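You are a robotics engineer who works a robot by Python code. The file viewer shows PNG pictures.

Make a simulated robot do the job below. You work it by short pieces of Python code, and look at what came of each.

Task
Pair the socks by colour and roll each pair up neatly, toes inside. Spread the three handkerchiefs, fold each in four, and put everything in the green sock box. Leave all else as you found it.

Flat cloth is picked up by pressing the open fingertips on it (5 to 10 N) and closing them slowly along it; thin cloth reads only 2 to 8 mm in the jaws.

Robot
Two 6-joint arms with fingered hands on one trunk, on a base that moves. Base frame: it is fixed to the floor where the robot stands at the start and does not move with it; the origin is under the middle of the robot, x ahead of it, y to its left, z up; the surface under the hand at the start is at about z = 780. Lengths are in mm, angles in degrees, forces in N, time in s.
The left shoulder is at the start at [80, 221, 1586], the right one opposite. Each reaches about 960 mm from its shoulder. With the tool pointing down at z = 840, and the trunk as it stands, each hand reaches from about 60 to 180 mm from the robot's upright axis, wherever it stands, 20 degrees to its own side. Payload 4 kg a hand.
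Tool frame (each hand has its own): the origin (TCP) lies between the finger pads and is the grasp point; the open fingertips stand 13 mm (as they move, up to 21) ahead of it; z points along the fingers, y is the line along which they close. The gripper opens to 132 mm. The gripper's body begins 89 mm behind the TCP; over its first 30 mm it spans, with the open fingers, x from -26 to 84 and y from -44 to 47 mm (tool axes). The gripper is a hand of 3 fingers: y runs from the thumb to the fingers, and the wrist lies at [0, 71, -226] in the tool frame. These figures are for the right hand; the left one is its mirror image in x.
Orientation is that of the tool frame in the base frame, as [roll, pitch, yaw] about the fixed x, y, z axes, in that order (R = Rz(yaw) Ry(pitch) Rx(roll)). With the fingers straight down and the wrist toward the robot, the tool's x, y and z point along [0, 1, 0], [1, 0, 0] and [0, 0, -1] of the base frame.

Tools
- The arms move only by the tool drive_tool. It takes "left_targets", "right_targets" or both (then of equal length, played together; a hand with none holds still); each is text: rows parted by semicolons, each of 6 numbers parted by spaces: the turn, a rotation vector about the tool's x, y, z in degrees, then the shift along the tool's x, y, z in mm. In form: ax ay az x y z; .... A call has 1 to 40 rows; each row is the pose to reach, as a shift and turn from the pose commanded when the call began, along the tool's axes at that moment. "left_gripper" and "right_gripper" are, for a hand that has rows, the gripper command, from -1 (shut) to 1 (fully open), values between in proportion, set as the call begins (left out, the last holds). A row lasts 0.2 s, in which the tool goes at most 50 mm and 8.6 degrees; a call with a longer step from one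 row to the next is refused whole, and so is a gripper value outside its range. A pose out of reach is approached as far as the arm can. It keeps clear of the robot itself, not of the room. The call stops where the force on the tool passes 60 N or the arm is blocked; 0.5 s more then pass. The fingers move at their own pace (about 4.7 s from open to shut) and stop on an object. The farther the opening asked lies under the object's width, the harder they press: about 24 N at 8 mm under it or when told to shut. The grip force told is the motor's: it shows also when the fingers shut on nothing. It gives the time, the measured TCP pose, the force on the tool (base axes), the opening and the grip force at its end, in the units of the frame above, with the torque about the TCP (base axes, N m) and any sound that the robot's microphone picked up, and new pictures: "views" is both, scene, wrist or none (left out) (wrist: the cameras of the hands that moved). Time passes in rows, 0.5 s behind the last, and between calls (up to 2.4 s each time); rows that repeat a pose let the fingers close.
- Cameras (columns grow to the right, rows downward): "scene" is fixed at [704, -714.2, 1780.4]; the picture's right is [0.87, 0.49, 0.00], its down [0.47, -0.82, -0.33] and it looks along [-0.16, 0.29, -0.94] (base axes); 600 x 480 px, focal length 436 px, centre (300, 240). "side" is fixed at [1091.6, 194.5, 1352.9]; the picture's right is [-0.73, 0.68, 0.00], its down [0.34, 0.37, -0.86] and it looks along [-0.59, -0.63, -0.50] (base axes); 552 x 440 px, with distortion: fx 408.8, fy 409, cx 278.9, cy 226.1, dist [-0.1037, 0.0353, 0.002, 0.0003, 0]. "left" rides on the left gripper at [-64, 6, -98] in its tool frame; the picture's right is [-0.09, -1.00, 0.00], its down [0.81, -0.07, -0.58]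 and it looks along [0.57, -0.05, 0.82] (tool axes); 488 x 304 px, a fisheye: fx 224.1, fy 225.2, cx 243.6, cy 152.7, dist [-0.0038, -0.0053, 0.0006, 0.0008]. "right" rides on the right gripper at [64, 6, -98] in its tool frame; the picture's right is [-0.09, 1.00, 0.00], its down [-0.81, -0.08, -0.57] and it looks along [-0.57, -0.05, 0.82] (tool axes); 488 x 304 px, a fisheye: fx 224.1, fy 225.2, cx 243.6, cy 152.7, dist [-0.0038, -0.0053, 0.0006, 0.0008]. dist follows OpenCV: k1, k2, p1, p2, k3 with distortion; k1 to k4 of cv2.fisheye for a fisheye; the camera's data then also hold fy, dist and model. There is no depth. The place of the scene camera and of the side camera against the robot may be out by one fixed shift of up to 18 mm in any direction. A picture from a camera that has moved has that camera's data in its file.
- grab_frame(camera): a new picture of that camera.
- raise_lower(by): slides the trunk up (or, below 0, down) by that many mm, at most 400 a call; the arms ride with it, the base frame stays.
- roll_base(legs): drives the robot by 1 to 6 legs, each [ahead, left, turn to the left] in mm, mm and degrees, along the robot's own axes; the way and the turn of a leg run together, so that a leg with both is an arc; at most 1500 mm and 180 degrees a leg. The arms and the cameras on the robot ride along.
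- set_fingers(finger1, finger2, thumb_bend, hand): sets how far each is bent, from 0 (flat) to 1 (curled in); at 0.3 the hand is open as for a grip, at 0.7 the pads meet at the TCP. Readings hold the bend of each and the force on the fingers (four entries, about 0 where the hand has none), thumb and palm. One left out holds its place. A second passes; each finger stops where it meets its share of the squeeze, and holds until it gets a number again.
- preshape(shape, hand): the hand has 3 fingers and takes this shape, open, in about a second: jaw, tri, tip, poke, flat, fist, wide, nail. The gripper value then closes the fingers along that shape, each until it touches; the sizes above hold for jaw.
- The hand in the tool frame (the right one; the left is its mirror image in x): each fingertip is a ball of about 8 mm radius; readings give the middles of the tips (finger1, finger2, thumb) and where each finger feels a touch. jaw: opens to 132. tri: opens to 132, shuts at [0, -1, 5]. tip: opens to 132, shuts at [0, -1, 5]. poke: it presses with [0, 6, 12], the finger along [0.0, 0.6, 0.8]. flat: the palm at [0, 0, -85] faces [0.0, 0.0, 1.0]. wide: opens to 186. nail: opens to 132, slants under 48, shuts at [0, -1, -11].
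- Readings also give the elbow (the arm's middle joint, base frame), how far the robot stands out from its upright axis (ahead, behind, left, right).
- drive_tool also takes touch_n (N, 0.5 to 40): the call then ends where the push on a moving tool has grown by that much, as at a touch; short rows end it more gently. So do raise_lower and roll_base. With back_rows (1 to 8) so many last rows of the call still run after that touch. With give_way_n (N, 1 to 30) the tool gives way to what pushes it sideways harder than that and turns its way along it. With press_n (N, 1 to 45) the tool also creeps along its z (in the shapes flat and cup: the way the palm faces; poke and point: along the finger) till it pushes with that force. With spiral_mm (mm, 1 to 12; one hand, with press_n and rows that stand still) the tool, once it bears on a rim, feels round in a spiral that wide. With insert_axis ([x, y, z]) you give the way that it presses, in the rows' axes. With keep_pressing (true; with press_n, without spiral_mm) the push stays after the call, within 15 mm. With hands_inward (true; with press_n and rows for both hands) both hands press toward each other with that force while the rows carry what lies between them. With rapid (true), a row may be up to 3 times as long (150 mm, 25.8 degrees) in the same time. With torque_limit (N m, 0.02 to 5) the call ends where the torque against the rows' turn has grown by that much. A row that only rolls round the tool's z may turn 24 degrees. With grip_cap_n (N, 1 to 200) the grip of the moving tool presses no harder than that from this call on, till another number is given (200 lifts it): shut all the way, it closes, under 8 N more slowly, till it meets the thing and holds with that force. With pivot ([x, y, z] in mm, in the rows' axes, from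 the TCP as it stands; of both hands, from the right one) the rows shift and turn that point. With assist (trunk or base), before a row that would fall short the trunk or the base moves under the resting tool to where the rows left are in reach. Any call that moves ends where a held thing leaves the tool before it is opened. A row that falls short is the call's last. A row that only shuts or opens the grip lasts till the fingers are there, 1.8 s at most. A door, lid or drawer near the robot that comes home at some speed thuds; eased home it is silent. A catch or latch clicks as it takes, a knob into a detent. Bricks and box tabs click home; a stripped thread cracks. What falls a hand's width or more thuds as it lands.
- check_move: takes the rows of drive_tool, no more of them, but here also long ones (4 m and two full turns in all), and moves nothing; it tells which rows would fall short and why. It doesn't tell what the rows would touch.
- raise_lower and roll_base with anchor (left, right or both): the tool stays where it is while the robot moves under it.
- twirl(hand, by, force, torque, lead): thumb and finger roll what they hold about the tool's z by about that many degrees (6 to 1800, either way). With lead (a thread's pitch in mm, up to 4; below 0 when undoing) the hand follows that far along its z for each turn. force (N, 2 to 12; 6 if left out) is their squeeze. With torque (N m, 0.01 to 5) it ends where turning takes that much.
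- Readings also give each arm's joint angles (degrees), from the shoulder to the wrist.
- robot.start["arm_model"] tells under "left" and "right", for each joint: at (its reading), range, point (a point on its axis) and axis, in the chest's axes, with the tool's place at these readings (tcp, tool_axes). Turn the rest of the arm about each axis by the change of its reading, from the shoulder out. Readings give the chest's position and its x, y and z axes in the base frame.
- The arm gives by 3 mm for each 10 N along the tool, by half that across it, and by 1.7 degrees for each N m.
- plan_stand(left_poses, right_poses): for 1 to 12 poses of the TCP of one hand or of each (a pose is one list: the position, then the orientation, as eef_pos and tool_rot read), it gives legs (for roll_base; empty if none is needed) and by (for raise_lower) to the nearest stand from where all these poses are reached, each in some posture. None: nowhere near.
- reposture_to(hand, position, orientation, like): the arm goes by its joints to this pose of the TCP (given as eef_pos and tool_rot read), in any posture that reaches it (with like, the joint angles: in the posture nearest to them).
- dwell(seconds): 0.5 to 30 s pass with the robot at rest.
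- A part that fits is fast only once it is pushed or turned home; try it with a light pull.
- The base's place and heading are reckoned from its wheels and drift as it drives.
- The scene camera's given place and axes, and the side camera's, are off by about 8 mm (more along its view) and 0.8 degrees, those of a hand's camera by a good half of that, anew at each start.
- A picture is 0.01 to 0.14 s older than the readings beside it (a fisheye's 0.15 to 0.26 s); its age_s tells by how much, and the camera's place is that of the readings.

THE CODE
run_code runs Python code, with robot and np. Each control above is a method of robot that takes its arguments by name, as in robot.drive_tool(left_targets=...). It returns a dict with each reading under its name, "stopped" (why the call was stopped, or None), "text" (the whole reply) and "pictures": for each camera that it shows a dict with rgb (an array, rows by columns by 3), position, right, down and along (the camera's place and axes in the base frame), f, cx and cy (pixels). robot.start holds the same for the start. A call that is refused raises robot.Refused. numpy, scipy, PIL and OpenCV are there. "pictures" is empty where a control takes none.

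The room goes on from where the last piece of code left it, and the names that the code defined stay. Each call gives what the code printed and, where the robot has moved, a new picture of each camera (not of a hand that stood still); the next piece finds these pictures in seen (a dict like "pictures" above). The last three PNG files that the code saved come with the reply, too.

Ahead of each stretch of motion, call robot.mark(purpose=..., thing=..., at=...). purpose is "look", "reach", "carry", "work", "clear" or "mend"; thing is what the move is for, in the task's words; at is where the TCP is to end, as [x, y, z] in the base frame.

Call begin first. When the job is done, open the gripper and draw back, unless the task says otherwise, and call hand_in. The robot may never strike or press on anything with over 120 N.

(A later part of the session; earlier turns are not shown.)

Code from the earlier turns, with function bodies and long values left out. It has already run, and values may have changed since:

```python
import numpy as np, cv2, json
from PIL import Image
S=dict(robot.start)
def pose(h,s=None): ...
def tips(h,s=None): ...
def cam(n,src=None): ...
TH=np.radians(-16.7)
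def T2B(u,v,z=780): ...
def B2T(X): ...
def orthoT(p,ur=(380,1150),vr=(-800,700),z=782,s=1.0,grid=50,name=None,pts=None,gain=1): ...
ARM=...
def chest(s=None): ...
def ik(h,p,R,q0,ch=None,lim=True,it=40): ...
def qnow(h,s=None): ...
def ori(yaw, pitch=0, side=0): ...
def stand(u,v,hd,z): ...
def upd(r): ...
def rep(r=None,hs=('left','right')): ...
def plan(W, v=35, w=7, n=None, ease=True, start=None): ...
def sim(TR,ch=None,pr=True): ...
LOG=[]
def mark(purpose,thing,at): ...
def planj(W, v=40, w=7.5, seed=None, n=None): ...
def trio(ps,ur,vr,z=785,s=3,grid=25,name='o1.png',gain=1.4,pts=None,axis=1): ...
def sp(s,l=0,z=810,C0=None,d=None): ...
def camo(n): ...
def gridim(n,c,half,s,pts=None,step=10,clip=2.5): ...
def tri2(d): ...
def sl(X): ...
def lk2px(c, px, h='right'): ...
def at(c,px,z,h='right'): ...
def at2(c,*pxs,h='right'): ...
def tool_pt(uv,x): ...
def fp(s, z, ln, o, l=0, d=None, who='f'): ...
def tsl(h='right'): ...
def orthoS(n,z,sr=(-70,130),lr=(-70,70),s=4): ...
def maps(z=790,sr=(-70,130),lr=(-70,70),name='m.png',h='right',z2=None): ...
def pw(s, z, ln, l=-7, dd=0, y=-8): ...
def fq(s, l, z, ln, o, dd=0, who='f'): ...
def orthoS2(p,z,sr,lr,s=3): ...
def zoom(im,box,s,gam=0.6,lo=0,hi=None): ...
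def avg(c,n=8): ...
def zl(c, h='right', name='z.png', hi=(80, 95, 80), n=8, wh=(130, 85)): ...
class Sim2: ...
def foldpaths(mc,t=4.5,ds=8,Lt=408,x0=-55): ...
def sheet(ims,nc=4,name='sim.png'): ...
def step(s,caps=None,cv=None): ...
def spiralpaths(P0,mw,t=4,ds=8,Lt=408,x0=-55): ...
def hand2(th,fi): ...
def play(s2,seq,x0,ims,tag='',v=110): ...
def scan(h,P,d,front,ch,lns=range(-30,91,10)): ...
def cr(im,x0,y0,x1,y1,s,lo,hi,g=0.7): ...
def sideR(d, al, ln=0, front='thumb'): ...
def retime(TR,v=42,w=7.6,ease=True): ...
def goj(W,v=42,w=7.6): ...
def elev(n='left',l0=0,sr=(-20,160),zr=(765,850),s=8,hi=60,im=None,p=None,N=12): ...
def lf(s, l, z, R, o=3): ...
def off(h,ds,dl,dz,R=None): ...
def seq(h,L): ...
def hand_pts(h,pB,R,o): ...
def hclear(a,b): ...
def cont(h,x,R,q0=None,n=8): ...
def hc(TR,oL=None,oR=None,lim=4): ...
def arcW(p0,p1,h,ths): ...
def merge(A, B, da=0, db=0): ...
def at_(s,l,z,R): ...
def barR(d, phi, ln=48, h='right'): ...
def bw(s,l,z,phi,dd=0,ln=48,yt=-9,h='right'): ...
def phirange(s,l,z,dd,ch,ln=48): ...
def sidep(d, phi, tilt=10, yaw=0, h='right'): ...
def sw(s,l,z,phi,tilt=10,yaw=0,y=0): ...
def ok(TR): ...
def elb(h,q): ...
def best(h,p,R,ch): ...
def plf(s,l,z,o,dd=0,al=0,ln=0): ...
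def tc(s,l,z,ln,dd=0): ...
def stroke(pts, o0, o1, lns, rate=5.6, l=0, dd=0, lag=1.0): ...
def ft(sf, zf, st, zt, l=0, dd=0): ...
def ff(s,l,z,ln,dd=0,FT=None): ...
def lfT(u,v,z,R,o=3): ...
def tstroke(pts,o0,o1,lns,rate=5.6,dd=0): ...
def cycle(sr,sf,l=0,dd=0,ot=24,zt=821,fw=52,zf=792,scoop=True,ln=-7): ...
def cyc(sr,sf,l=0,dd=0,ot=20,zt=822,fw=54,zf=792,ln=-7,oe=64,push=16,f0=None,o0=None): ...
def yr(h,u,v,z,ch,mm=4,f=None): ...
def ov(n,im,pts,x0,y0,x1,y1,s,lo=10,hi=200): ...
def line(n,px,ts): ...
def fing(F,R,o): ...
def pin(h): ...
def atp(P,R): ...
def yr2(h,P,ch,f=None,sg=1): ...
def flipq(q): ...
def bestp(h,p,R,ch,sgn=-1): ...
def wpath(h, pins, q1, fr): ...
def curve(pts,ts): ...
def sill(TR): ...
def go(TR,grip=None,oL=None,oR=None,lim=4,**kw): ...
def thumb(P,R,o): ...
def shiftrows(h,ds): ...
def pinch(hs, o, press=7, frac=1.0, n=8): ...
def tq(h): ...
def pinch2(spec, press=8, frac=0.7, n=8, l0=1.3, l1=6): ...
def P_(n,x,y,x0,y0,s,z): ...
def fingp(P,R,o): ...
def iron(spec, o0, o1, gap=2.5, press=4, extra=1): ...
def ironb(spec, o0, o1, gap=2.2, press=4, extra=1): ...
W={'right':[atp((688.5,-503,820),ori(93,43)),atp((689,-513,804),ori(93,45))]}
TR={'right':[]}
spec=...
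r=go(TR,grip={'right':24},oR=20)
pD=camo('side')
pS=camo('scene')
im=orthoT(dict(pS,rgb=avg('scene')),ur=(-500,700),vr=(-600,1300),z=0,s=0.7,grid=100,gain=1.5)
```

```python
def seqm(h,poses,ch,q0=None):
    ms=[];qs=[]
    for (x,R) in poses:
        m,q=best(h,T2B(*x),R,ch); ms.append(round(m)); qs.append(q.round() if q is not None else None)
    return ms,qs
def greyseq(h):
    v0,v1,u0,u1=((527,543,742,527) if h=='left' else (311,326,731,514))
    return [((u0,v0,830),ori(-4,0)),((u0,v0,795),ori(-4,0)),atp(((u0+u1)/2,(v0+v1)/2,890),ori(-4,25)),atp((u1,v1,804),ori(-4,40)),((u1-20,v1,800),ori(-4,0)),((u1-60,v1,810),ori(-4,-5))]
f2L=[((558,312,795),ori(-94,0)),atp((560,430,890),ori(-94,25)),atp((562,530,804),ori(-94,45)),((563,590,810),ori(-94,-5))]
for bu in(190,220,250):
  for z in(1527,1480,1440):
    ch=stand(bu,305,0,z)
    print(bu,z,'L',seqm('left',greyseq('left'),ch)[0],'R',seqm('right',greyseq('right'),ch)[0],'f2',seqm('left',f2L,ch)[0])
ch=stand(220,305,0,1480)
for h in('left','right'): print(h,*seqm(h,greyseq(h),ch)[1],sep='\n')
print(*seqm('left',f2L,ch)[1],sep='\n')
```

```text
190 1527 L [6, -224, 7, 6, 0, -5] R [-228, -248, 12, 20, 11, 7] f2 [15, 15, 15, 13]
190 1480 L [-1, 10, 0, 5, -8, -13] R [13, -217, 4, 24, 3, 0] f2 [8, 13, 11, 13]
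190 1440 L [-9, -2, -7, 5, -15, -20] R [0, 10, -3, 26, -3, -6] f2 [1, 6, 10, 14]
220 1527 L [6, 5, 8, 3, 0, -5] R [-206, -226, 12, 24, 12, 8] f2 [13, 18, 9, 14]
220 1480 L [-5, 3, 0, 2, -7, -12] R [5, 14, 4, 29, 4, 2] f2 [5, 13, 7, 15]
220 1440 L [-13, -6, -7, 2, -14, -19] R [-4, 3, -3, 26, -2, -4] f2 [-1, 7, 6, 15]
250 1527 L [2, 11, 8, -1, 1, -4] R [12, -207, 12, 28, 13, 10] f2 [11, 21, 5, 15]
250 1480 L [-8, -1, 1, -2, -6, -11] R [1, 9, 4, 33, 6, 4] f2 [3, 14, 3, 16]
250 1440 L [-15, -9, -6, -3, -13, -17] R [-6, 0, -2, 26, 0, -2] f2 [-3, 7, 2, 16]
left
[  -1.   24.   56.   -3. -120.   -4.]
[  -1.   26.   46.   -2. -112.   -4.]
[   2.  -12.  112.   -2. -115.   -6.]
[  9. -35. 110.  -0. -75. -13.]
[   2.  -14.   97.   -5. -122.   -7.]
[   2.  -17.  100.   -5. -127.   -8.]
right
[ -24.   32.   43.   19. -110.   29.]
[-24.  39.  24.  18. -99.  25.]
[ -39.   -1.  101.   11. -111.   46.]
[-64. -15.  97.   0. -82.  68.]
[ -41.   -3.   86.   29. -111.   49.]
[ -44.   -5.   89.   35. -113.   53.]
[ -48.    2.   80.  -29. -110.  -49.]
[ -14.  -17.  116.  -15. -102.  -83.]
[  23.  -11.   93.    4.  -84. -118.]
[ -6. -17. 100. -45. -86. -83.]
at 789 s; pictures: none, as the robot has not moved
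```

```python
def greyseq(h,yw):
    v0,v1,u0,u1=((543,527,510,725) if h=='left' else (326,311,497,714))
    return [((u0,v0,830),ori(yw,0)),((u0,v0,795),ori(yw,0)),atp(((u0+u1)/2,(v0+v1)/2,890),ori(yw,20)),atp((u1,v1,804),ori(yw,35)),((u1+20,v1,800),ori(yw,0)),((u1+60,v1,810),ori(yw,-5))]
for bu,bv,hd,z in [(190,305,0,1500),(210,305,0,1500),(210,305,0,1460),(210,305,-10,1480),(210,260,0,1480),(210,220,0,1480),(210,305,10,1480)]:
    ch=stand(bu,bv,hd,z); print('--',bu,bv,hd,z)
    for h,yw in(('left',176),('left',168),('right',176),('right',170)):
        ms,qs=seqm(h,greyseq(h,yw),ch); print(h,yw,ms,[int(q[5]) for q in qs],[int(q[3]) for q in qs])
```

```text
-- 190 305 0 1500
left 176 [6, 6, -3, -4, -1, 1] [163, 162, 175, 176, 173, 171] [11, 12, 2, 0, 5, 6]
left 168 [3, 4, 5, 3, 14, 17] [148, 145, 167, 169, 158, 155] [20, 23, 4, 1, 14, 18]
right 176 [24, 21, 30, -217, 42, 40] [-109, -105, -142, 208, -130, -126] [-37, -39, -12, -3, -31, -37]
right 170 [22, 19, 33, -212, 48, 43] [-104, -100, -136, 214, -122, -117] [-39, -40, -14, -3, -34, -41]
-- 210 305 0 1500
left 176 [4, 5, -3, -5, -1, 0] [162, 160, 175, 177, 173, 172] [12, 13, 2, 0, 5, 6]
left 168 [1, 2, 5, 3, 14, 17] [145, 142, 167, 169, 158, 155] [22, 24, 4, 1, 14, 17]
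right 176 [27, 24, 29, 9, 43, 42] [-106, -102, -141, -151, -129, -126] [-38, -40, -13, -3, -31, -36]
right 170 [25, 23, 29, 15, 47, 46] [-101, -97, -135, -145, -121, -118] [-39, -40, -14, -3, -34, -40]
-- 210 305 0 1460
left 176 [4, 4, -3, -5, -2, -1] [163, 162, 175, 177, 174, 173] [11, 12, 2, 0, 4, 5]
left 168 [0, 1, 5, 2, 11, 14] [148, 146, 167, 170, 161, 158] [20, 22, 4, 1, 12, 15]
right 176 [29, 27, 27, 20, 38, 40] [-111, -107, -142, -152, -134, -132] [-37, -38, -12, -2, -28, -32]
right 170 [27, 25, 26, 26, 43, 48] [-105, -102, -137, -146, -127, -124] [-38, -39, -14, -3, -31, -36]
-- 210 305 -10 1480
left 176 [-20, -19, 0, -3, 3, 4] [147, 144, 172, 175, 169, 168] [21, 23, 3, 0, 7, 8]
left 168 [-24, -22, 8, 4, 16, 19] [132, 128, 164, 168, 156, 153] [29, 32, 5, 1, 15, 19]
right 176 [20, 18, 29, -223, 41, 42] [-113, -110, -143, 208, -131, -128] [-36, -38, -12, -2, -30, -35]
right 170 [18, 16, 31, -218, 48, 42] [-108, -104, -137, 214, -124, -119] [-38, -39, -13, -3, -33, -39]
-- 210 260 0 1480
left 176 [-10, -9, 5, 1, 8, 10] [142, 139, 167, 171, 164, 162] [24, 26, 4, 1, 10, 13]
left 168 [-12, -11, 12, 8, 21, 24] [130, 126, 160, 164, 151, 148] [30, 32, 7, 1, 18, 22]
right 176 [17, 15, 30, 1, 47, 47] [-106, -102, -136, -146, -125, -122] [-38, -39, -14, -3, -32, -38]
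right 170 [15, 13, 29, 12, 51, 47] [-101, -97, -131, -141, -118, -115] [-39, -40, -15, -3, -35, -41]
-- 210 220 0 1480
left 176 [-16, -15, 11, 5, 16, 18] [130, 126, 161, 167, 156, 154] [30, 32, 6, 1, 15, 18]
left 168 [-17, -15, 16, 12, 29, 31] [120, 116, 154, 160, 143, 141] [34, 36, 9, 2, 23, 27]
right 176 [15, 16, 31, -221, 46, 41] [-103, -100, -132, 217, -120, -116] [-39, -40, -15, -3, -35, -41]
right 170 [16, 17, 29, -216, 44, 39] [-98, -94, -127, 223, -113, -109] [-39, -40, -16, -4, -38, -44]
-- 210 305 10 1480
left 176 [2, 3, -4, -6, -3, -2] [170, 169, 176, 178, 175, 174] [7, 7, 1, 0, 3, 4]
left 168 [15, 15, 3, 2, 11, 14] [155, 153, 169, 170, 161, 158] [16, 18, 4, 1, 12, 15]
right 176 [33, 34, 19, 20, 33, 39] [-103, -100, -140, -152, -132, -130] [-39, -40, -13, -2, -29, -33]
right 170 [34, 32, 18, 26, 35, 41] [-98, -95, -135, -146, -125, -122] [-39, -40, -14, -3, -32, -37]
at 789 s; pictures: none, as the robot has not moved
```

```python
chN=stand(195,305,4,1527); ch0=chest()
def rel2now(x,R,chN):
    p=T2B(*x); c0=chest(); M=c0[1]@chN[1].T; return c0[0]+M@(p-chN[0]),M@R
pL,RL=rel2now((508,543,915),ori(171,0),chN); pR_,RR_=rel2now((495,326,915),ori(172,0),chN)
print(B2T(pL),B2T(pR_))
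mL,qL1=best('left',pL,RL,ch0); print(mL,qL1.round(),qnow('left').round())
mR,qR1=best('right',pR_,RR_,ch0); print(mR,qR1.round())
q0=ik('left',*pose('left'),qnow('left'),ch0,lim=False)[0]
N=60; fr=np.linspace(0,1,N+1)[1:]
P0=B2T(pose('left')[0]+pose('left')[1]@np.array([0,0,4.5])); P1=B2T(pL+RL@np.array([0,0,4.5]))
for bump in ([90,0,40],[140,0,60]):
    pins=[P0+(P1-P0)*f+np.array(bump)*np.sin(np.pi*f) for f in fr]
    pathL=wpath('left',pins,qL1,fr)
    TRr=planj({'right':[((660,-540,905),ori(110,0)),(tuple(B2T(pR_)),RR_)]},n=N)
    TR=retime({'left':pathL,'right':TRr['right']},44,8.0)
    print(len(TR['left'])); sim(TR); hc(TR); print(sill(TR)); print(ok(TR))
    q=qnow('left')
    for p,R in TR['left']:
        q,e,m=ik('left',p,R,q,ch0); print(q.round(),round(e,1),elb('left',q).round(),B2T(p).round())
```

```text
[542.22047995 -98.20581028 914.08518197] [ 512.61966146 -313.56899644  914.14889666]
9.432120029067013 [  3. -31. 120.  13. -51. 159.] [  6. -15. 113. 164.  62.  26.]
28.843035994155702 [ -57.  -16.  109.  -37.  -79. -109.]
right path box [ 513. -586.  845.] [ 689. -314.  914.]
15
sim left 15 rows, err 0.2 margins [95. 34. 27.  4. 56. 13.] end [  3. -31. 120.  13. -51. 159.]
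sim right 15 rows, err 0.1 margins [ 50.  50.  38. 119.  29.  63.] end [ -57.  -16.  109.  -37.  -79. -109.]
arm clearance 216
hand gap [347, 325, 303, 286, 276, 270, 260, 244, 226, 205, 184, 164, 144, 126, 117] lowest 831
36
True
[  4. -15. 113. 160.  59.  29.] 0.0 [  15.  218. -372.] [645. -33. 943.]
[  0. -17. 114. 153.  54.  35.] 0.0 [   2.  222. -369.] [653. -36. 948.]
[ -3. -20. 114. 144.  47.  43.] 0.1 [ -13.  227. -366.] [662. -40. 953.]
[ -5. -22. 113. 135.  40.  52.] 0.1 [ -26.  231. -362.] [671. -45. 958.]
[ -6. -24. 112. 124.  32.  61.] 0.1 [ -38.  234. -359.] [679. -49. 962.]
[ -5. -26. 111. 112.  23.  71.] 0.2 [ -50.  233. -355.] [683. -55. 966.]
[ -2. -27. 110.  98.  13.  84.] 0.0 [ -62.  226. -350.] [683. -61. 967.]
[  4. -29. 110.  96.   0.  84.] 0.1 [ -73.  213. -346.] [673. -68. 965.]
[  8. -31. 112.  66. -11. 112.] 0.0 [ -80.  199. -342.] [655. -74. 959.]
[ 11. -32. 115.  53. -21. 124.] 0.0 [ -84.  190. -339.] [633. -80. 950.]
[ 12. -32. 117.  42. -29. 133.] 0.2 [ -86.  188. -338.] [611. -85. 942.]
[ 11. -32. 118.  33. -36. 142.] 0.1 [ -87.  191. -338.] [590. -89. 933.]
[  8. -32. 119.  24. -43. 150.] 0.1 [ -85.  199. -339.] [569. -93. 925.]
[  5. -31. 120.  17. -48. 156.] 0.0 [ -83.  208. -341.] [551. -96. 918.]
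[  3. -31. 120.  13. -51. 159.] 0.0 [ -81.  214. -342.] [542. -98. 914.]
right path box [ 513. -586.  845.] [ 689. -314.  914.]
15
sim left 15 rows, err 0.2 margins [96. 35. 27.  4. 56. 13.] end [  3. -31. 120.  13. -51. 159.]
sim right 15 rows, err 0.1 margins [ 50.  50.  38. 119.  29.  63.] end [ -57.  -16.  109.  -37.  -79. -109.]
arm clearance 216
hand gap [346, 324, 300, 280, 267, 258, 251, 241, 224, 204, 184, 165, 145, 127, 117] lowest 831
36
True
[  4. -15. 113. 160.  59.  29.] 0.0 [  17.  218. -372.] [649. -33. 945.]
[  0. -16. 113. 153.  54.  35.] 0.0 [  10.  222. -371.] [664. -36. 952.]
[ -3. -17. 113. 144.  47.  43.] 0.0 [   2.  226. -369.] [682. -40. 961.]
[ -5. -18. 112. 135.  40.  51.] 0.1 [  -4.  229. -368.] [699. -44. 969.]
[ -5. -19. 110. 124.  32.  61.] 0.1 [ -10.  230. -367.] [715. -49. 977.]
[ -4. -20. 108. 112.  23.  71.] 0.2 [ -16.  230. -365.] [727. -55. 983.]
[ -1. -21. 107.  98.  13.  84.] 0.0 [ -24.  225. -363.] [732. -61. 987.]
[  3. -23. 108.  96.   0.  84.] 0.0 [ -36.  216. -359.] [722. -68. 984.]
[  8. -26. 110.  65. -12. 113.] 0.0 [ -49.  205. -355.] [698. -75. 976.]
[ 10. -28. 113.  52. -21. 124.] 0.0 [ -60.  197. -350.] [668. -80. 964.]
[ 11. -29. 116.  42. -29. 134.] 0.2 [ -69.  194. -346.] [638. -85. 952.]
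[ 10. -30. 118.  32. -36. 142.] 0.1 [ -75.  195. -344.] [608. -89. 941.]
[  8. -31. 119.  24. -43. 150.] 0.0 [ -79.  201. -342.] [579. -93. 929.]
[  5. -31. 120.  17. -48. 156.] 0.0 [ -81.  209. -342.] [555. -97. 919.]
[  3. -31. 120.  13. -51. 159.] 0.0 [ -81.  214. -342.] [542. -98. 914.]
at 789 s; pictures: scene, side
```

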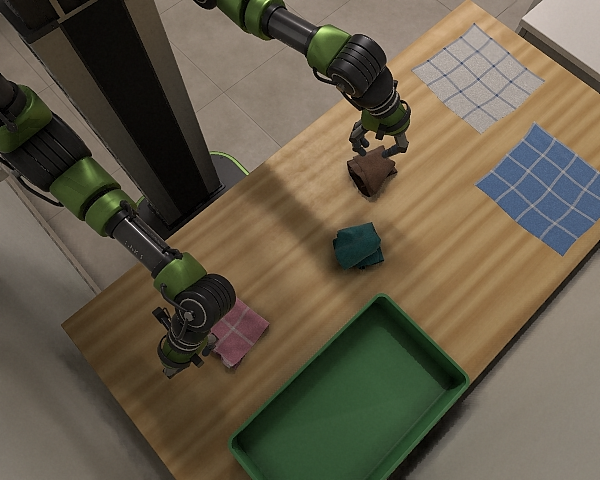

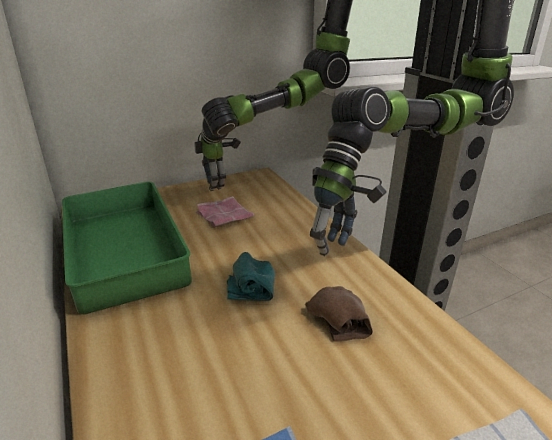

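```python
N=20; s=np.linspace(0,1,N+1)[1:]; fr=s-0.35*np.sin(2*np.pi*s)/(2*np.pi)
pins=[P0+(P1-P0)*f+np.array([110,0,45])*np.sin(np.pi*f) for f in fr]
pathL=wpath('left',pins,qL1,fr)
pR2,RR2=rel2now((530,326,915),ori(172,0),chN)
TRr=planj({'right':[((675,-545,905),ori(108,0)),(tuple(B2T(pR2)),RR2)]},n=N)
TR={'left':pathL,'right':TRr['right']}
print([sill({'right':TR['right'][:k]}) for k in range(1,N+1,2)])
mark('reach','grey handkerchief',tuple(B2T(pL)))
r=go(TR,grip={'left':26,'right':26}); rep(r)
```

```text
right path box [ 548. -583.  851.] [ 689. -316.  914.]
[97, 82, 72, 66, 60, 55, 51, 47, 43, 40]
sill gap 40
hand gap [342, 323, 306, 291, 279, 270, 265, 262, 259, 254, 249, 241, 230, 217, 201, 184, 165, 146, 127, 114] lowest 835
sim left 20 rows, err 0.3 margins [95. 35. 27.  6. 57. 13.] end [  3. -31. 120.  13. -51. 159.]
sim right 20 rows, err 0.3 margins [ 56.  53.  40. 119.  29.  58.] end [ -51.  -13.  107.  -36.  -76. -114.]
arm clearance 216
  > left joints allow a turn about the tool's z of: [100.0, 0.0]
  > right joints allow a turn about the tool's z of: [60.0, -40.0]
left T [542.1 -97.1 912.7] yaw 166 z [ 0. -0. -1.] F [-0.3  0.6 -0.6] open 27.4 grip 0.0 tips [[-12.5, 21.2, 4.5], [12.3, 20.8, 4.9], [0.5, -22.2, 4.5]] ff [0.0, 0.1, 0.1, 0.0, 0.1, 0.0] q [  4. -31. 119.  14. -50. 158.]
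right T [ 548.5 -315.8  914.2] yaw 167 z [-0.  0. -1.] F [ 0.1 -0.1 -0.2] open 26.1 grip 0.1 tips [[11.9, 21.1, 6.5], [-11.5, 21.3, 5.0], [-0.3, -21.9, 4.1]] ff [0.1, 0.1, 0.0, 0.1, 0.0, 0.0] q [ -51.  -12.  107.  -36.  -77. -114.]
t 794.6 chest [ 211. -311. 1527.] [112.0, -360.5, -17.5]
at 795 s; pictures: scene, right, left, side
```

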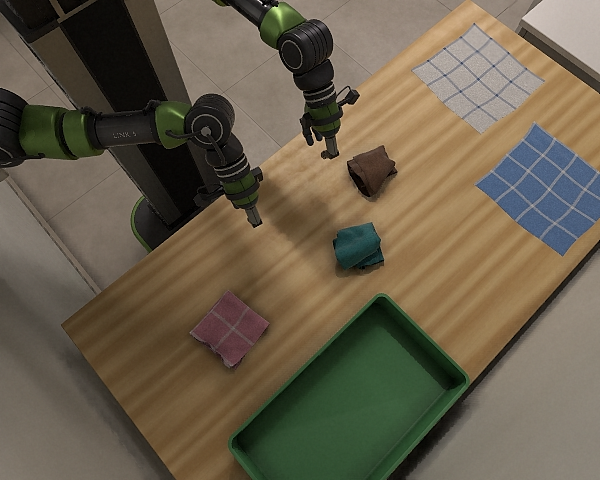

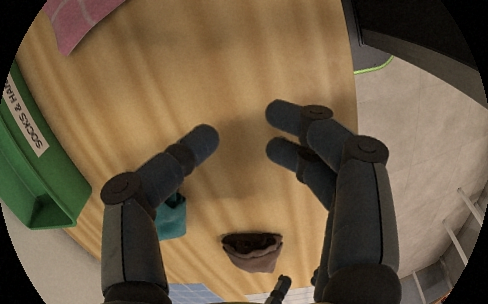

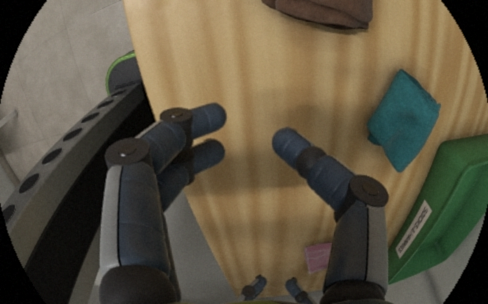

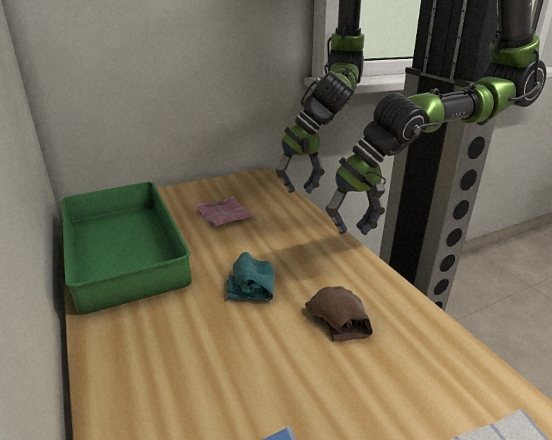

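```python
pR=cam('right'); pL_=cam('left'); aR=avg('right'); aL=avg('left')
trio([dict(pR,rgb=aR),dict(pL_,rgb=aL)],(-900,800),(-500,1600),z=0,s=0.4,grid=200,name='o1.png',gain=1.5)
Image.fromarray(np.concatenate([cr(aR,0,0,488,304,2,0,255,0.8),cr(aL,0,0,488,304,2,0,255,0.8)],0)).save('o2.png')
```

```text
at 795 s; pictures: o1.png, o2.png
```

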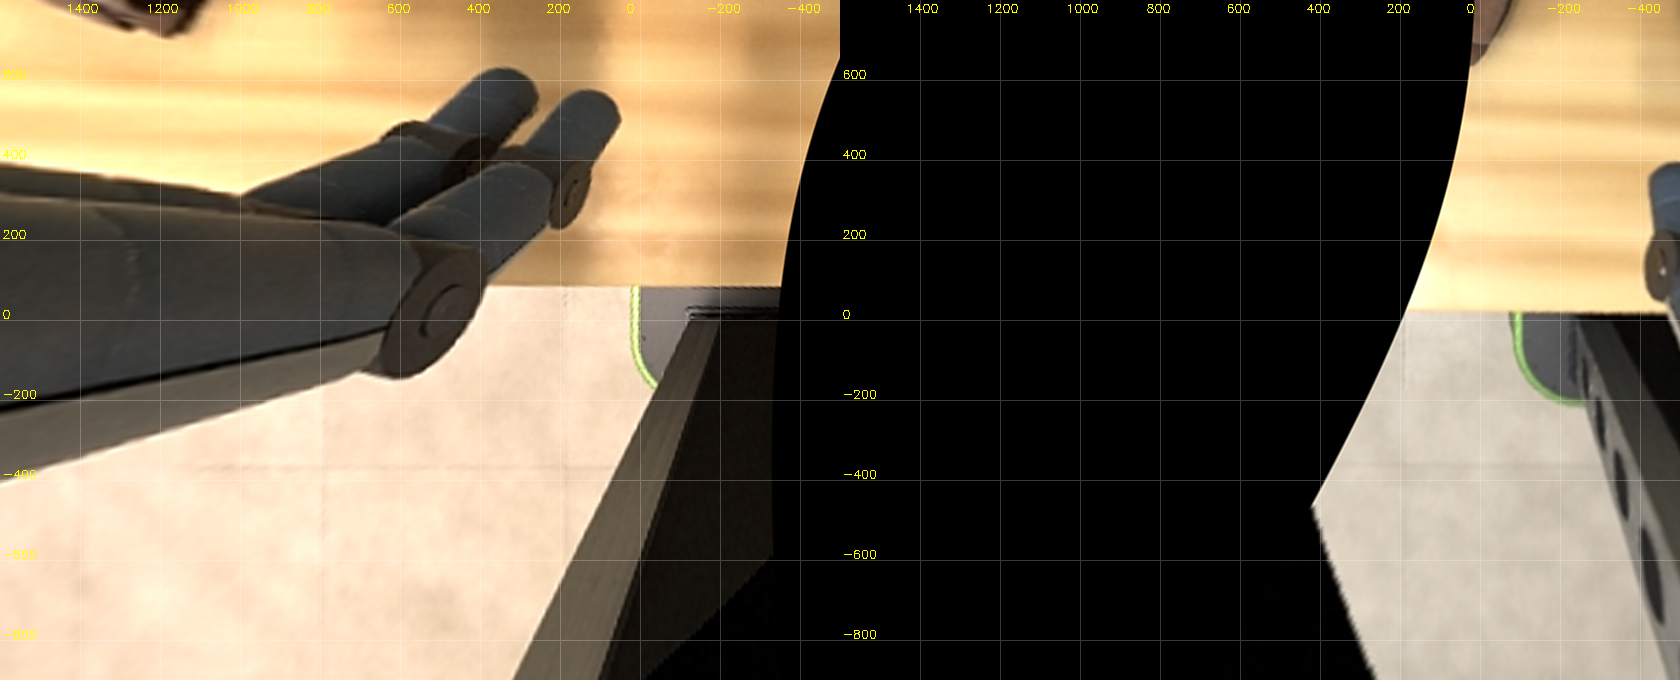

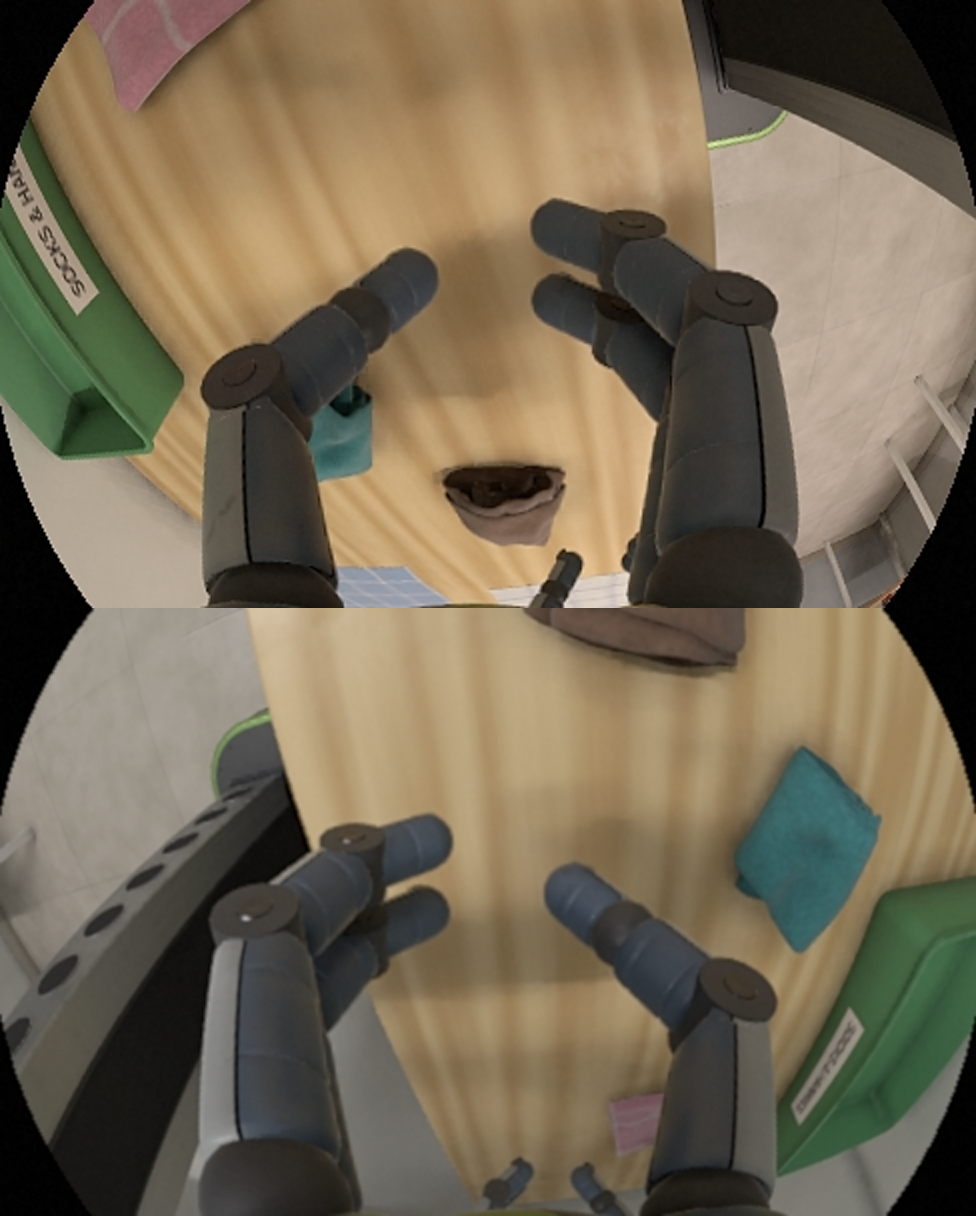

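```python
def drive(u,v,hd,**kw):
    x,y,h0=S['robot x, y, heading']; d=T2B(u,v,0)-np.array([x,y,0]); turn=hd+np.degrees(TH)-h0; hm=np.radians(h0+turn/2)
    k=1 if abs(turn)<.1 else np.radians(turn/2)/np.sin(np.radians(turn/2))
    a=k*(d[0]*np.cos(hm)+d[1]*np.sin(hm)); l=k*(-d[0]*np.sin(hm)+d[1]*np.cos(hm))
    r=upd(robot.roll_base(legs=[[round(float(a),1),round(float(l),1),round(float(turn),1)]],**kw)); LOG.append(r['text']); return r
mark('reach','grey handkerchief',(508,543,860))
r=drive(195,305,4); rep(r)
if not r['stopped']:
    r=upd(robot.raise_lower(by=-52)); rep(r)
pS=camo('scene'); pR=cam('right'); pL_=cam('left')
trio([dict(pS,rgb=avg('scene')),dict(pL_,rgb=avg('left')),dict(pR,rgb=avg('right'))],(410,790),(250,650),z=781,s=1.6,grid=25,name='o1.png',gain=1.1)
```

```text
left T [507.4 546.4 913. ] yaw 170 z [ 0. -0. -1.] F [-0.6  0.3 -0.7] open 27.4 grip 0.0 tips [[-12.5, 21.2, 4.5], [12.3, 20.8, 4.9], [0.5, -22.2, 4.5]] ff [0.0, 0.0, 0.0, 0.0, 0.0, 0.0] q [  4. -31. 119.  14. -50. 158.]
right T [528.2 328.3 913.8] yaw 171 z [-0.  0. -1.] F [0.2 0.3 0.1] open 26.1 grip 0.1 tips [[11.9, 21.1, 6.5], [-11.5, 21.3, 5.0], [-0.3, -21.9, 4.1]] ff [0.1, 0.0, 0.0, 0.0, 0.0, 0.0] q [ -51.  -12.  107.  -36.  -77. -114.]
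t 798.4 chest [ 192.  310. 1527.] [272.3, 244.1, -13.4]
left T [507.3 547.5 861. ] yaw 170 z [ 0. -0. -1.] F [ 0.2  0.8 -0.7] open 27.4 grip 0.2 tips [[-12.5, 21.2, 4.5], [12.3, 20.8, 4.9], [0.5, -22.2, 4.5]] ff [0.0, 0.0, 0.0, 0.0, 0.0, 0.0] q [  4. -31. 119.  14. -50. 158.]
right T [528.2 329.7 862.6] yaw 171 z [-0.  0. -1.] F [ 0.3  0.4 -0.1] open 26.1 grip 0.0 tips [[11.9, 21.1, 6.5], [-11.5, 21.3, 5.0], [-0.3, -21.9, 4.1]] ff [0.1, 0.1, 0.1, 0.1, 0.0, 0.1] q [ -51.  -12.  107.  -36.  -77. -114.]
t 799.8 chest [ 191.  312. 1475.] [272.3, 244.3, -13.4]
at 800 s; pictures: scene, right, left, side, o1.png
```

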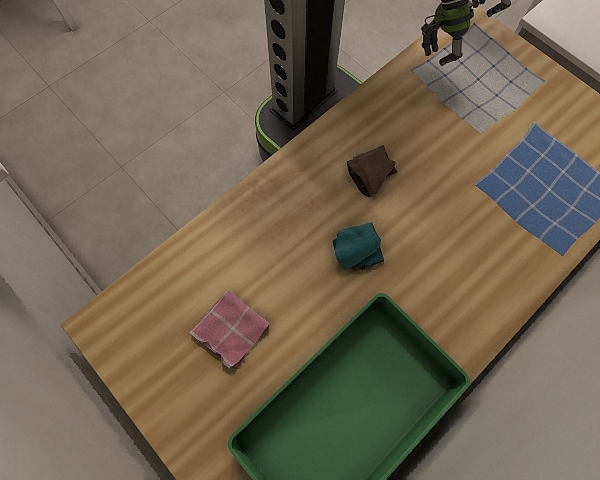

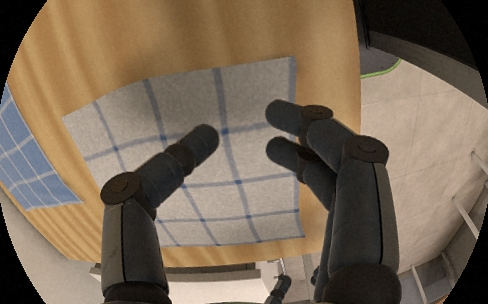

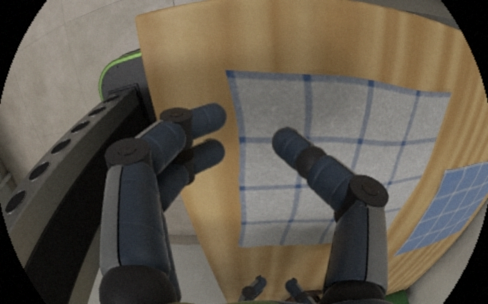

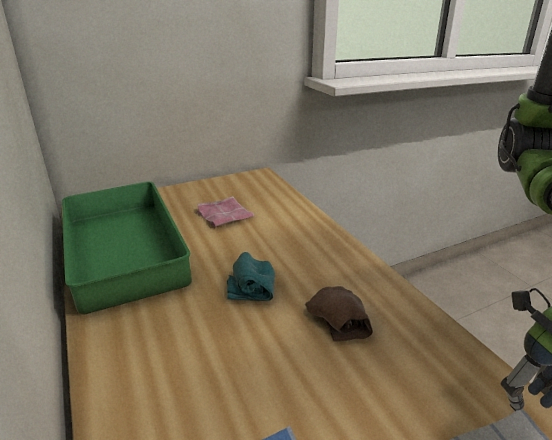

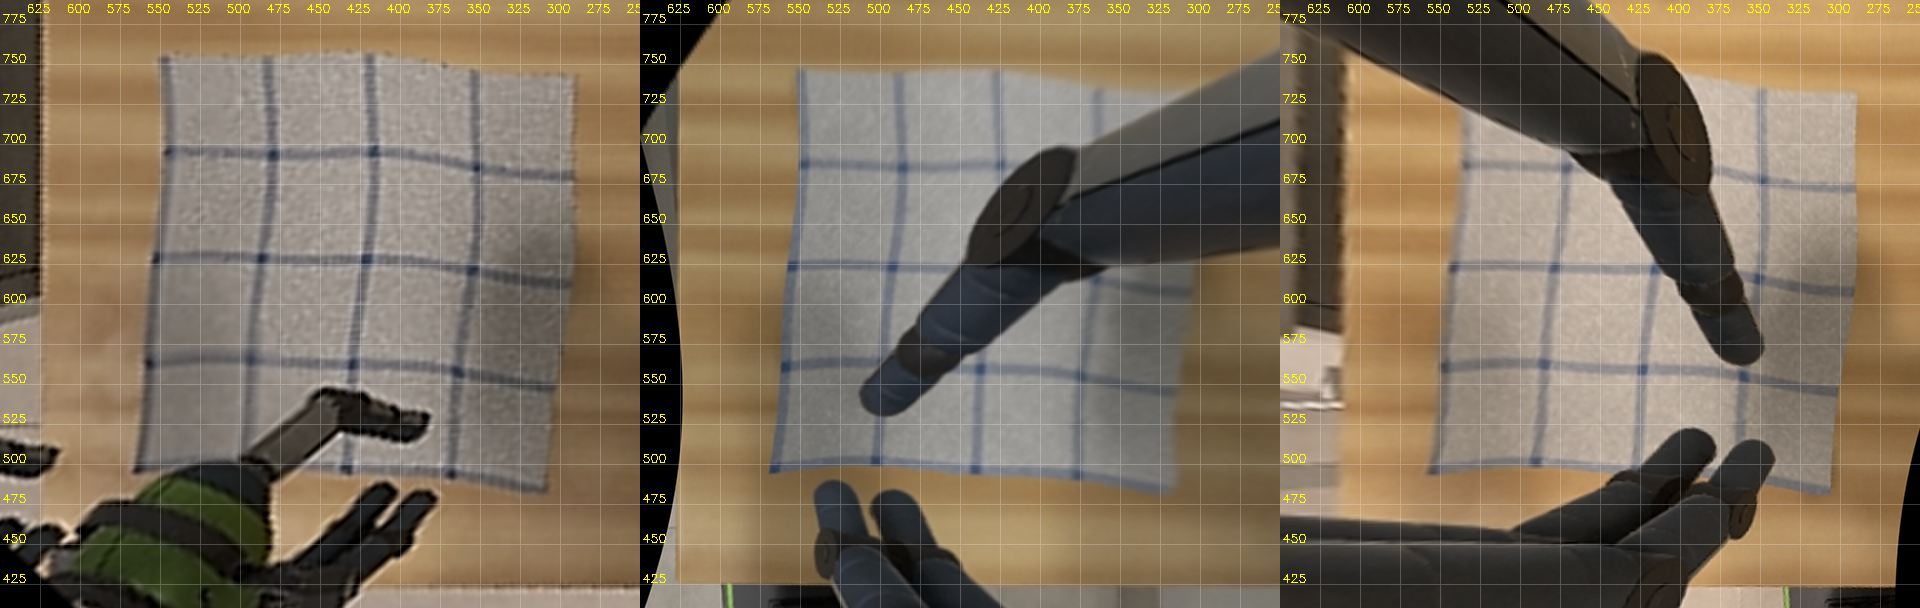

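```python
OFF=np.array([-3.,-6,0])
mark('reach','grey handkerchief: near corners',(507,546,796))
RL=ori(172,-0.5); RR=ori(172,-0.5)
W={'left':[fingp((486,549.5,815),RL,27),fingp((486,549.5,794),RL,27)],'right':[fingp((477,329,815),RR,26),fingp((474.5,329,794),RR,26)]}
r=go(plan(W,v=22)); rep(r)
pR=cam('right'); pL_=cam('left'); aL=avg('left'); aR=avg('right')
Image.fromarray(np.concatenate([orthoT(dict(pL_,rgb=aL),ur=(450,580),vr=(480,610),z=779,s=5,grid=10,gain=1.3),orthoT(dict(pR,rgb=aR),ur=(450,580),vr=(260,390),z=779,s=5,grid=10,gain=1.3)],1)).save('o1.png')
Image.fromarray(np.concatenate([cr(aL,100,20,400,240,3,0,255,0.8),cr(aR,100,20,400,240,3,0,255,0.8)],1)).save('o2.png')
print([np.round([B2T(t) for t in tips(h)],1) for h in('left','right')])
```

```text
hand gap [116, 118, 119, 120, 120, 120] lowest 785
sim left 6 rows, err 0.3 margins [104.  35.  29. 150.  65.  12.] end [  2. -29. 108.  14. -40. 159.]
sim right 6 rows, err 0.3 margins [ 51.  51.  41. 125.  39.  59.] end [ -56.  -15.   98.  -39.  -70. -103.]
arm clearance 218
  > left joints allow a turn about the tool's z of: [120.0, 0.0]
  > right joints allow a turn about the tool's z of: [80.0, -50.0]
left T [507.2 546.9 799.6] yaw 172 z [ 0.01 -0.   -1.  ] F [-0.6  0.7 -0.3] open 27.4 grip 0.1 tips [[-12.5, 21.2, 4.5], [12.3, 20.8, 4.9], [0.5, -22.2, 4.5]] ff [0.1, 0.0, 0.1, 0.0, 0.0, 0.0] q [  3. -29. 108.  15. -40. 158.]
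right T [494.9 326.3 798.5] yaw 172 z [ 0.01  0.   -1.  ] F [-0.2  0.6 -0.4] open 26.1 grip 0.0 tips [[11.9, 21.1, 6.5], [-11.5, 21.3, 5.0], [-0.3, -21.9, 4.1]] ff [0.0, 0.0, 0.0, 0.0, 0.1, 0.0] q [ -57.  -15.   98.  -40.  -70. -102.]
t 801.5 chest [ 191.  312. 1475.] [272.3, 244.3, -13.4]
[array([[488. , 562.2, 794.8],
       [485. , 537.6, 794.4],
       [529.2, 543.4, 795.4]]), array([[472.4, 317.4, 791.7],
       [475.5, 340.6, 793.3],
       [516.7, 323.5, 794.7]])]
at 802 s; pictures: scene, right, left, side, o1.png, o2.png
```

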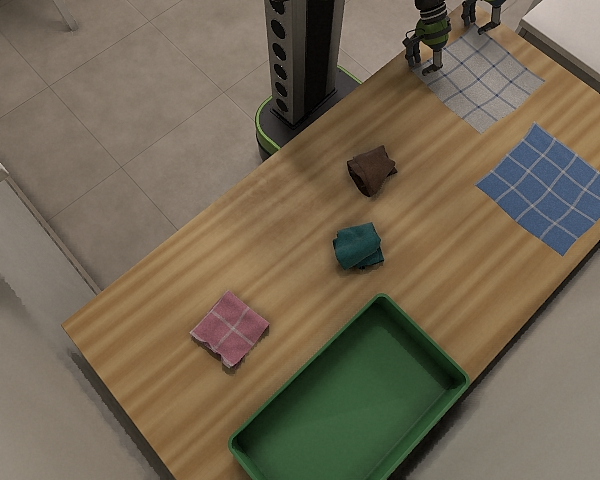

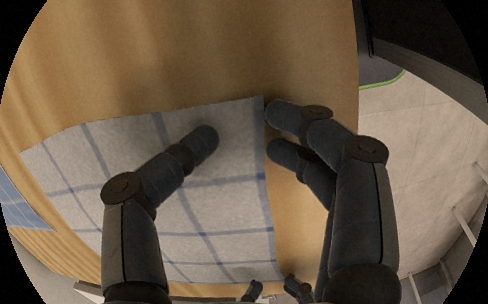

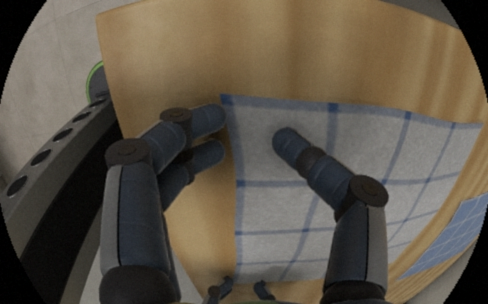

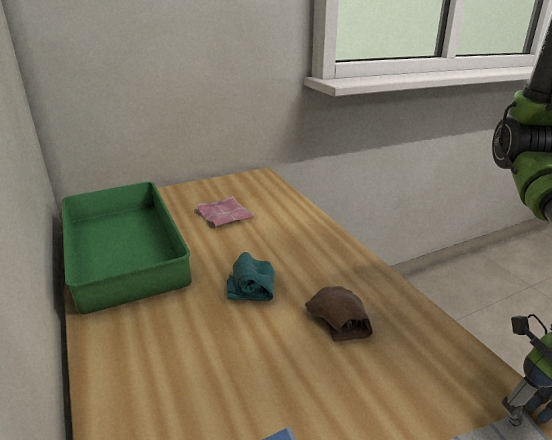

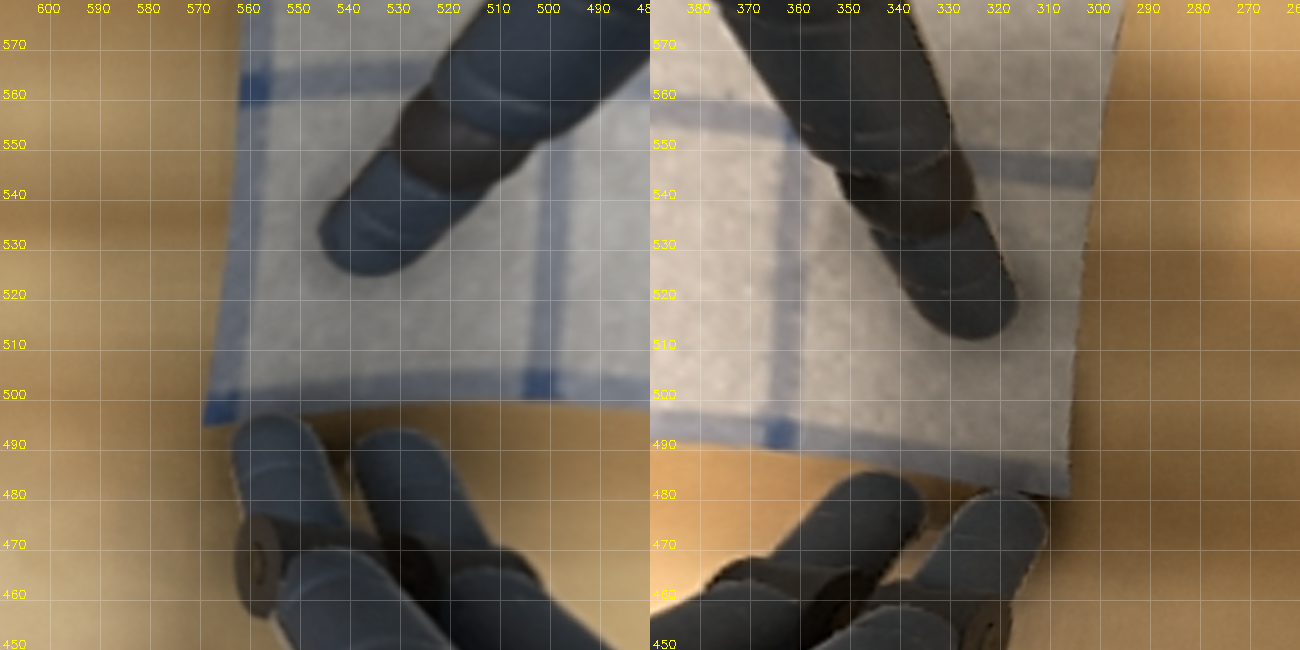

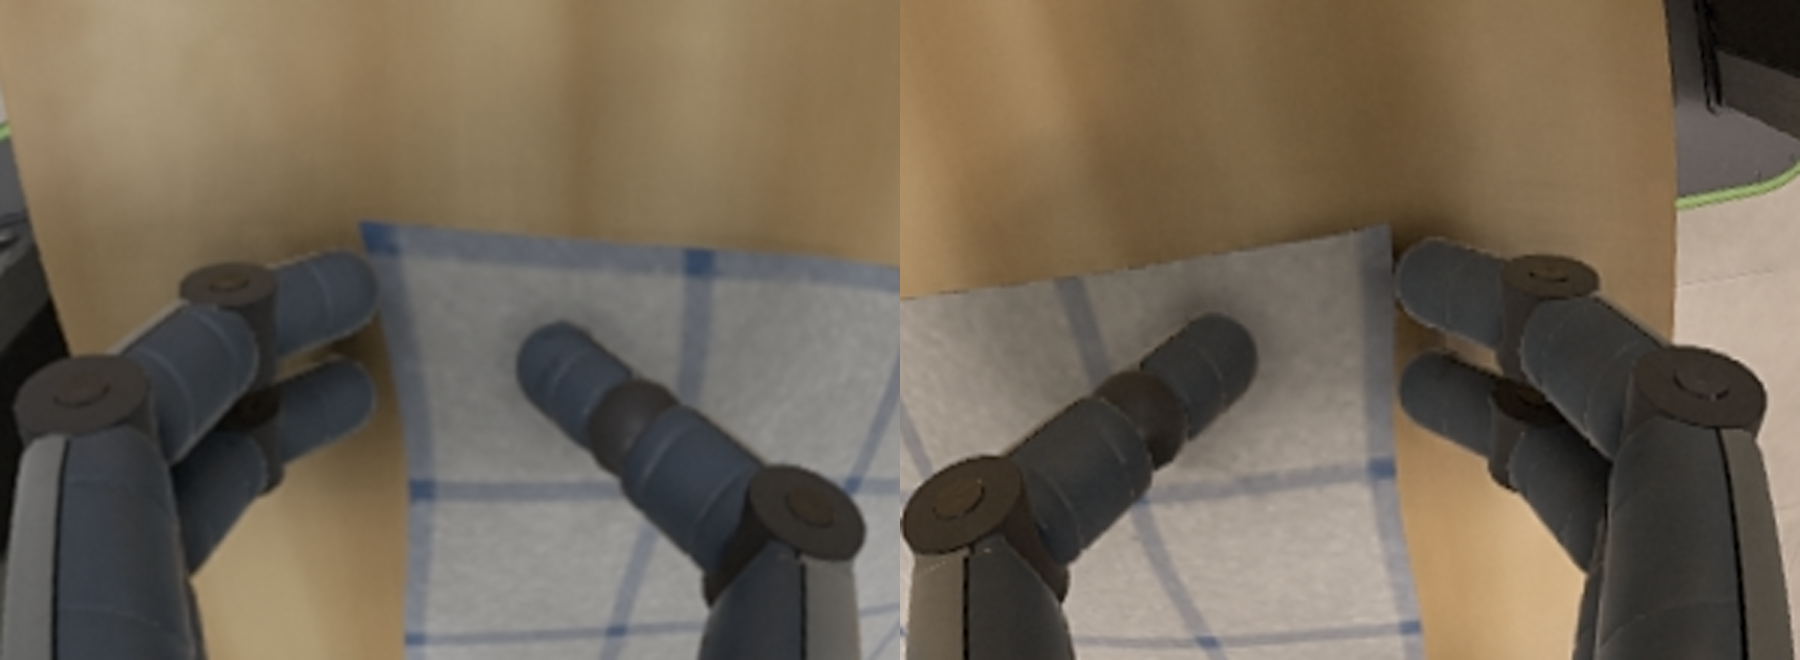

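```python
mark('reach','grey handkerchief: pinch the near corners',(517,545,794))
r=pinch2({'left':(172,27),'right':(172,26)},frac=0.8,l0=-0.4,l1=4,n=7); rep(r)
def hv(name='o2.png'):
    global aL,aR,pL_,pR
    pR=cam('right'); pL_=cam('left'); aL=avg('left'); aR=avg('right')
    Image.fromarray(np.concatenate([cr(aL,60,0,440,304,2.5,0,255,0.8),cr(aR,60,0,440,304,2.5,0,255,0.8)],1)).save(name)
hv()
```

```text
sim left 3 rows, err 0.0 margins [105.  37.  39. 150.  75.  13.] end [  2. -29. 108.  14. -40. 159.]
sim right 3 rows, err 0.0 margins [ 51.  51.  49. 125.  45.  69.] end [ -56.  -15.   98.  -39.  -70. -103.]
arm clearance 220
{'left': ((array([ 0.088,  0.048, -0.01 ]), array([-0.7,  0.8, 11.8])), [3.8, 2.6, 0.1, 0.1, 0.1, 0.1]), 'right': ((array([0.193, 0.11 , 0.049]), array([-0.5, -1.1, 10.7])), [2.5, 0.0, 0.0, 0.1, 0.0, 0.0])}
sim left 7 rows, err 0.1 margins [105.  38.  41. 150.  72.  10.] end [  1. -25. 105.  11. -43. 162.]
sim right 7 rows, err 0.1 margins [ 52.  52.  51. 125.  46.  65.] end [ -52.  -13.   96.  -36.  -68. -107.]
arm clearance 220
  > left joints allow a turn about the tool's z of: [120.0, 0.0]
  > right joints allow a turn about the tool's z of: [80.0, -40.0]
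left T [520.5 544.4 794.7] yaw 172 z [-0.04  0.   -1.  ] F [-1.4 -0.4  7.7] open 0.0 grip 23.7 tips [[-11.4, 7.1, 5.9], [11.9, 6.3, 5.5], [0.0, -5.2, 3.8]] ff [2.8, 3.5, 0.0, 0.0, 0.1, 0.0] q [  2. -26. 105.  12. -43. 161.]
right T [507.3 325.2 794.2] yaw 172 z [-0.03  0.01 -1.  ] F [-1.4  2.   6.5] open 0.0 grip 24.1 tips [[11.2, 2.5, 5.2], [-11.6, 1.8, 4.7], [-0.7, -6.2, 3.3]] ff [0.0, 6.6, 0.0, 0.0, 0.0, 0.1] q [ -52.  -13.   96.  -36.  -68. -107.]
t 805.0 chest [ 190.  312. 1475.] [272.3, 244.4, -13.4]
at 805 s; pictures: scene, right, left, side, o2.png
```

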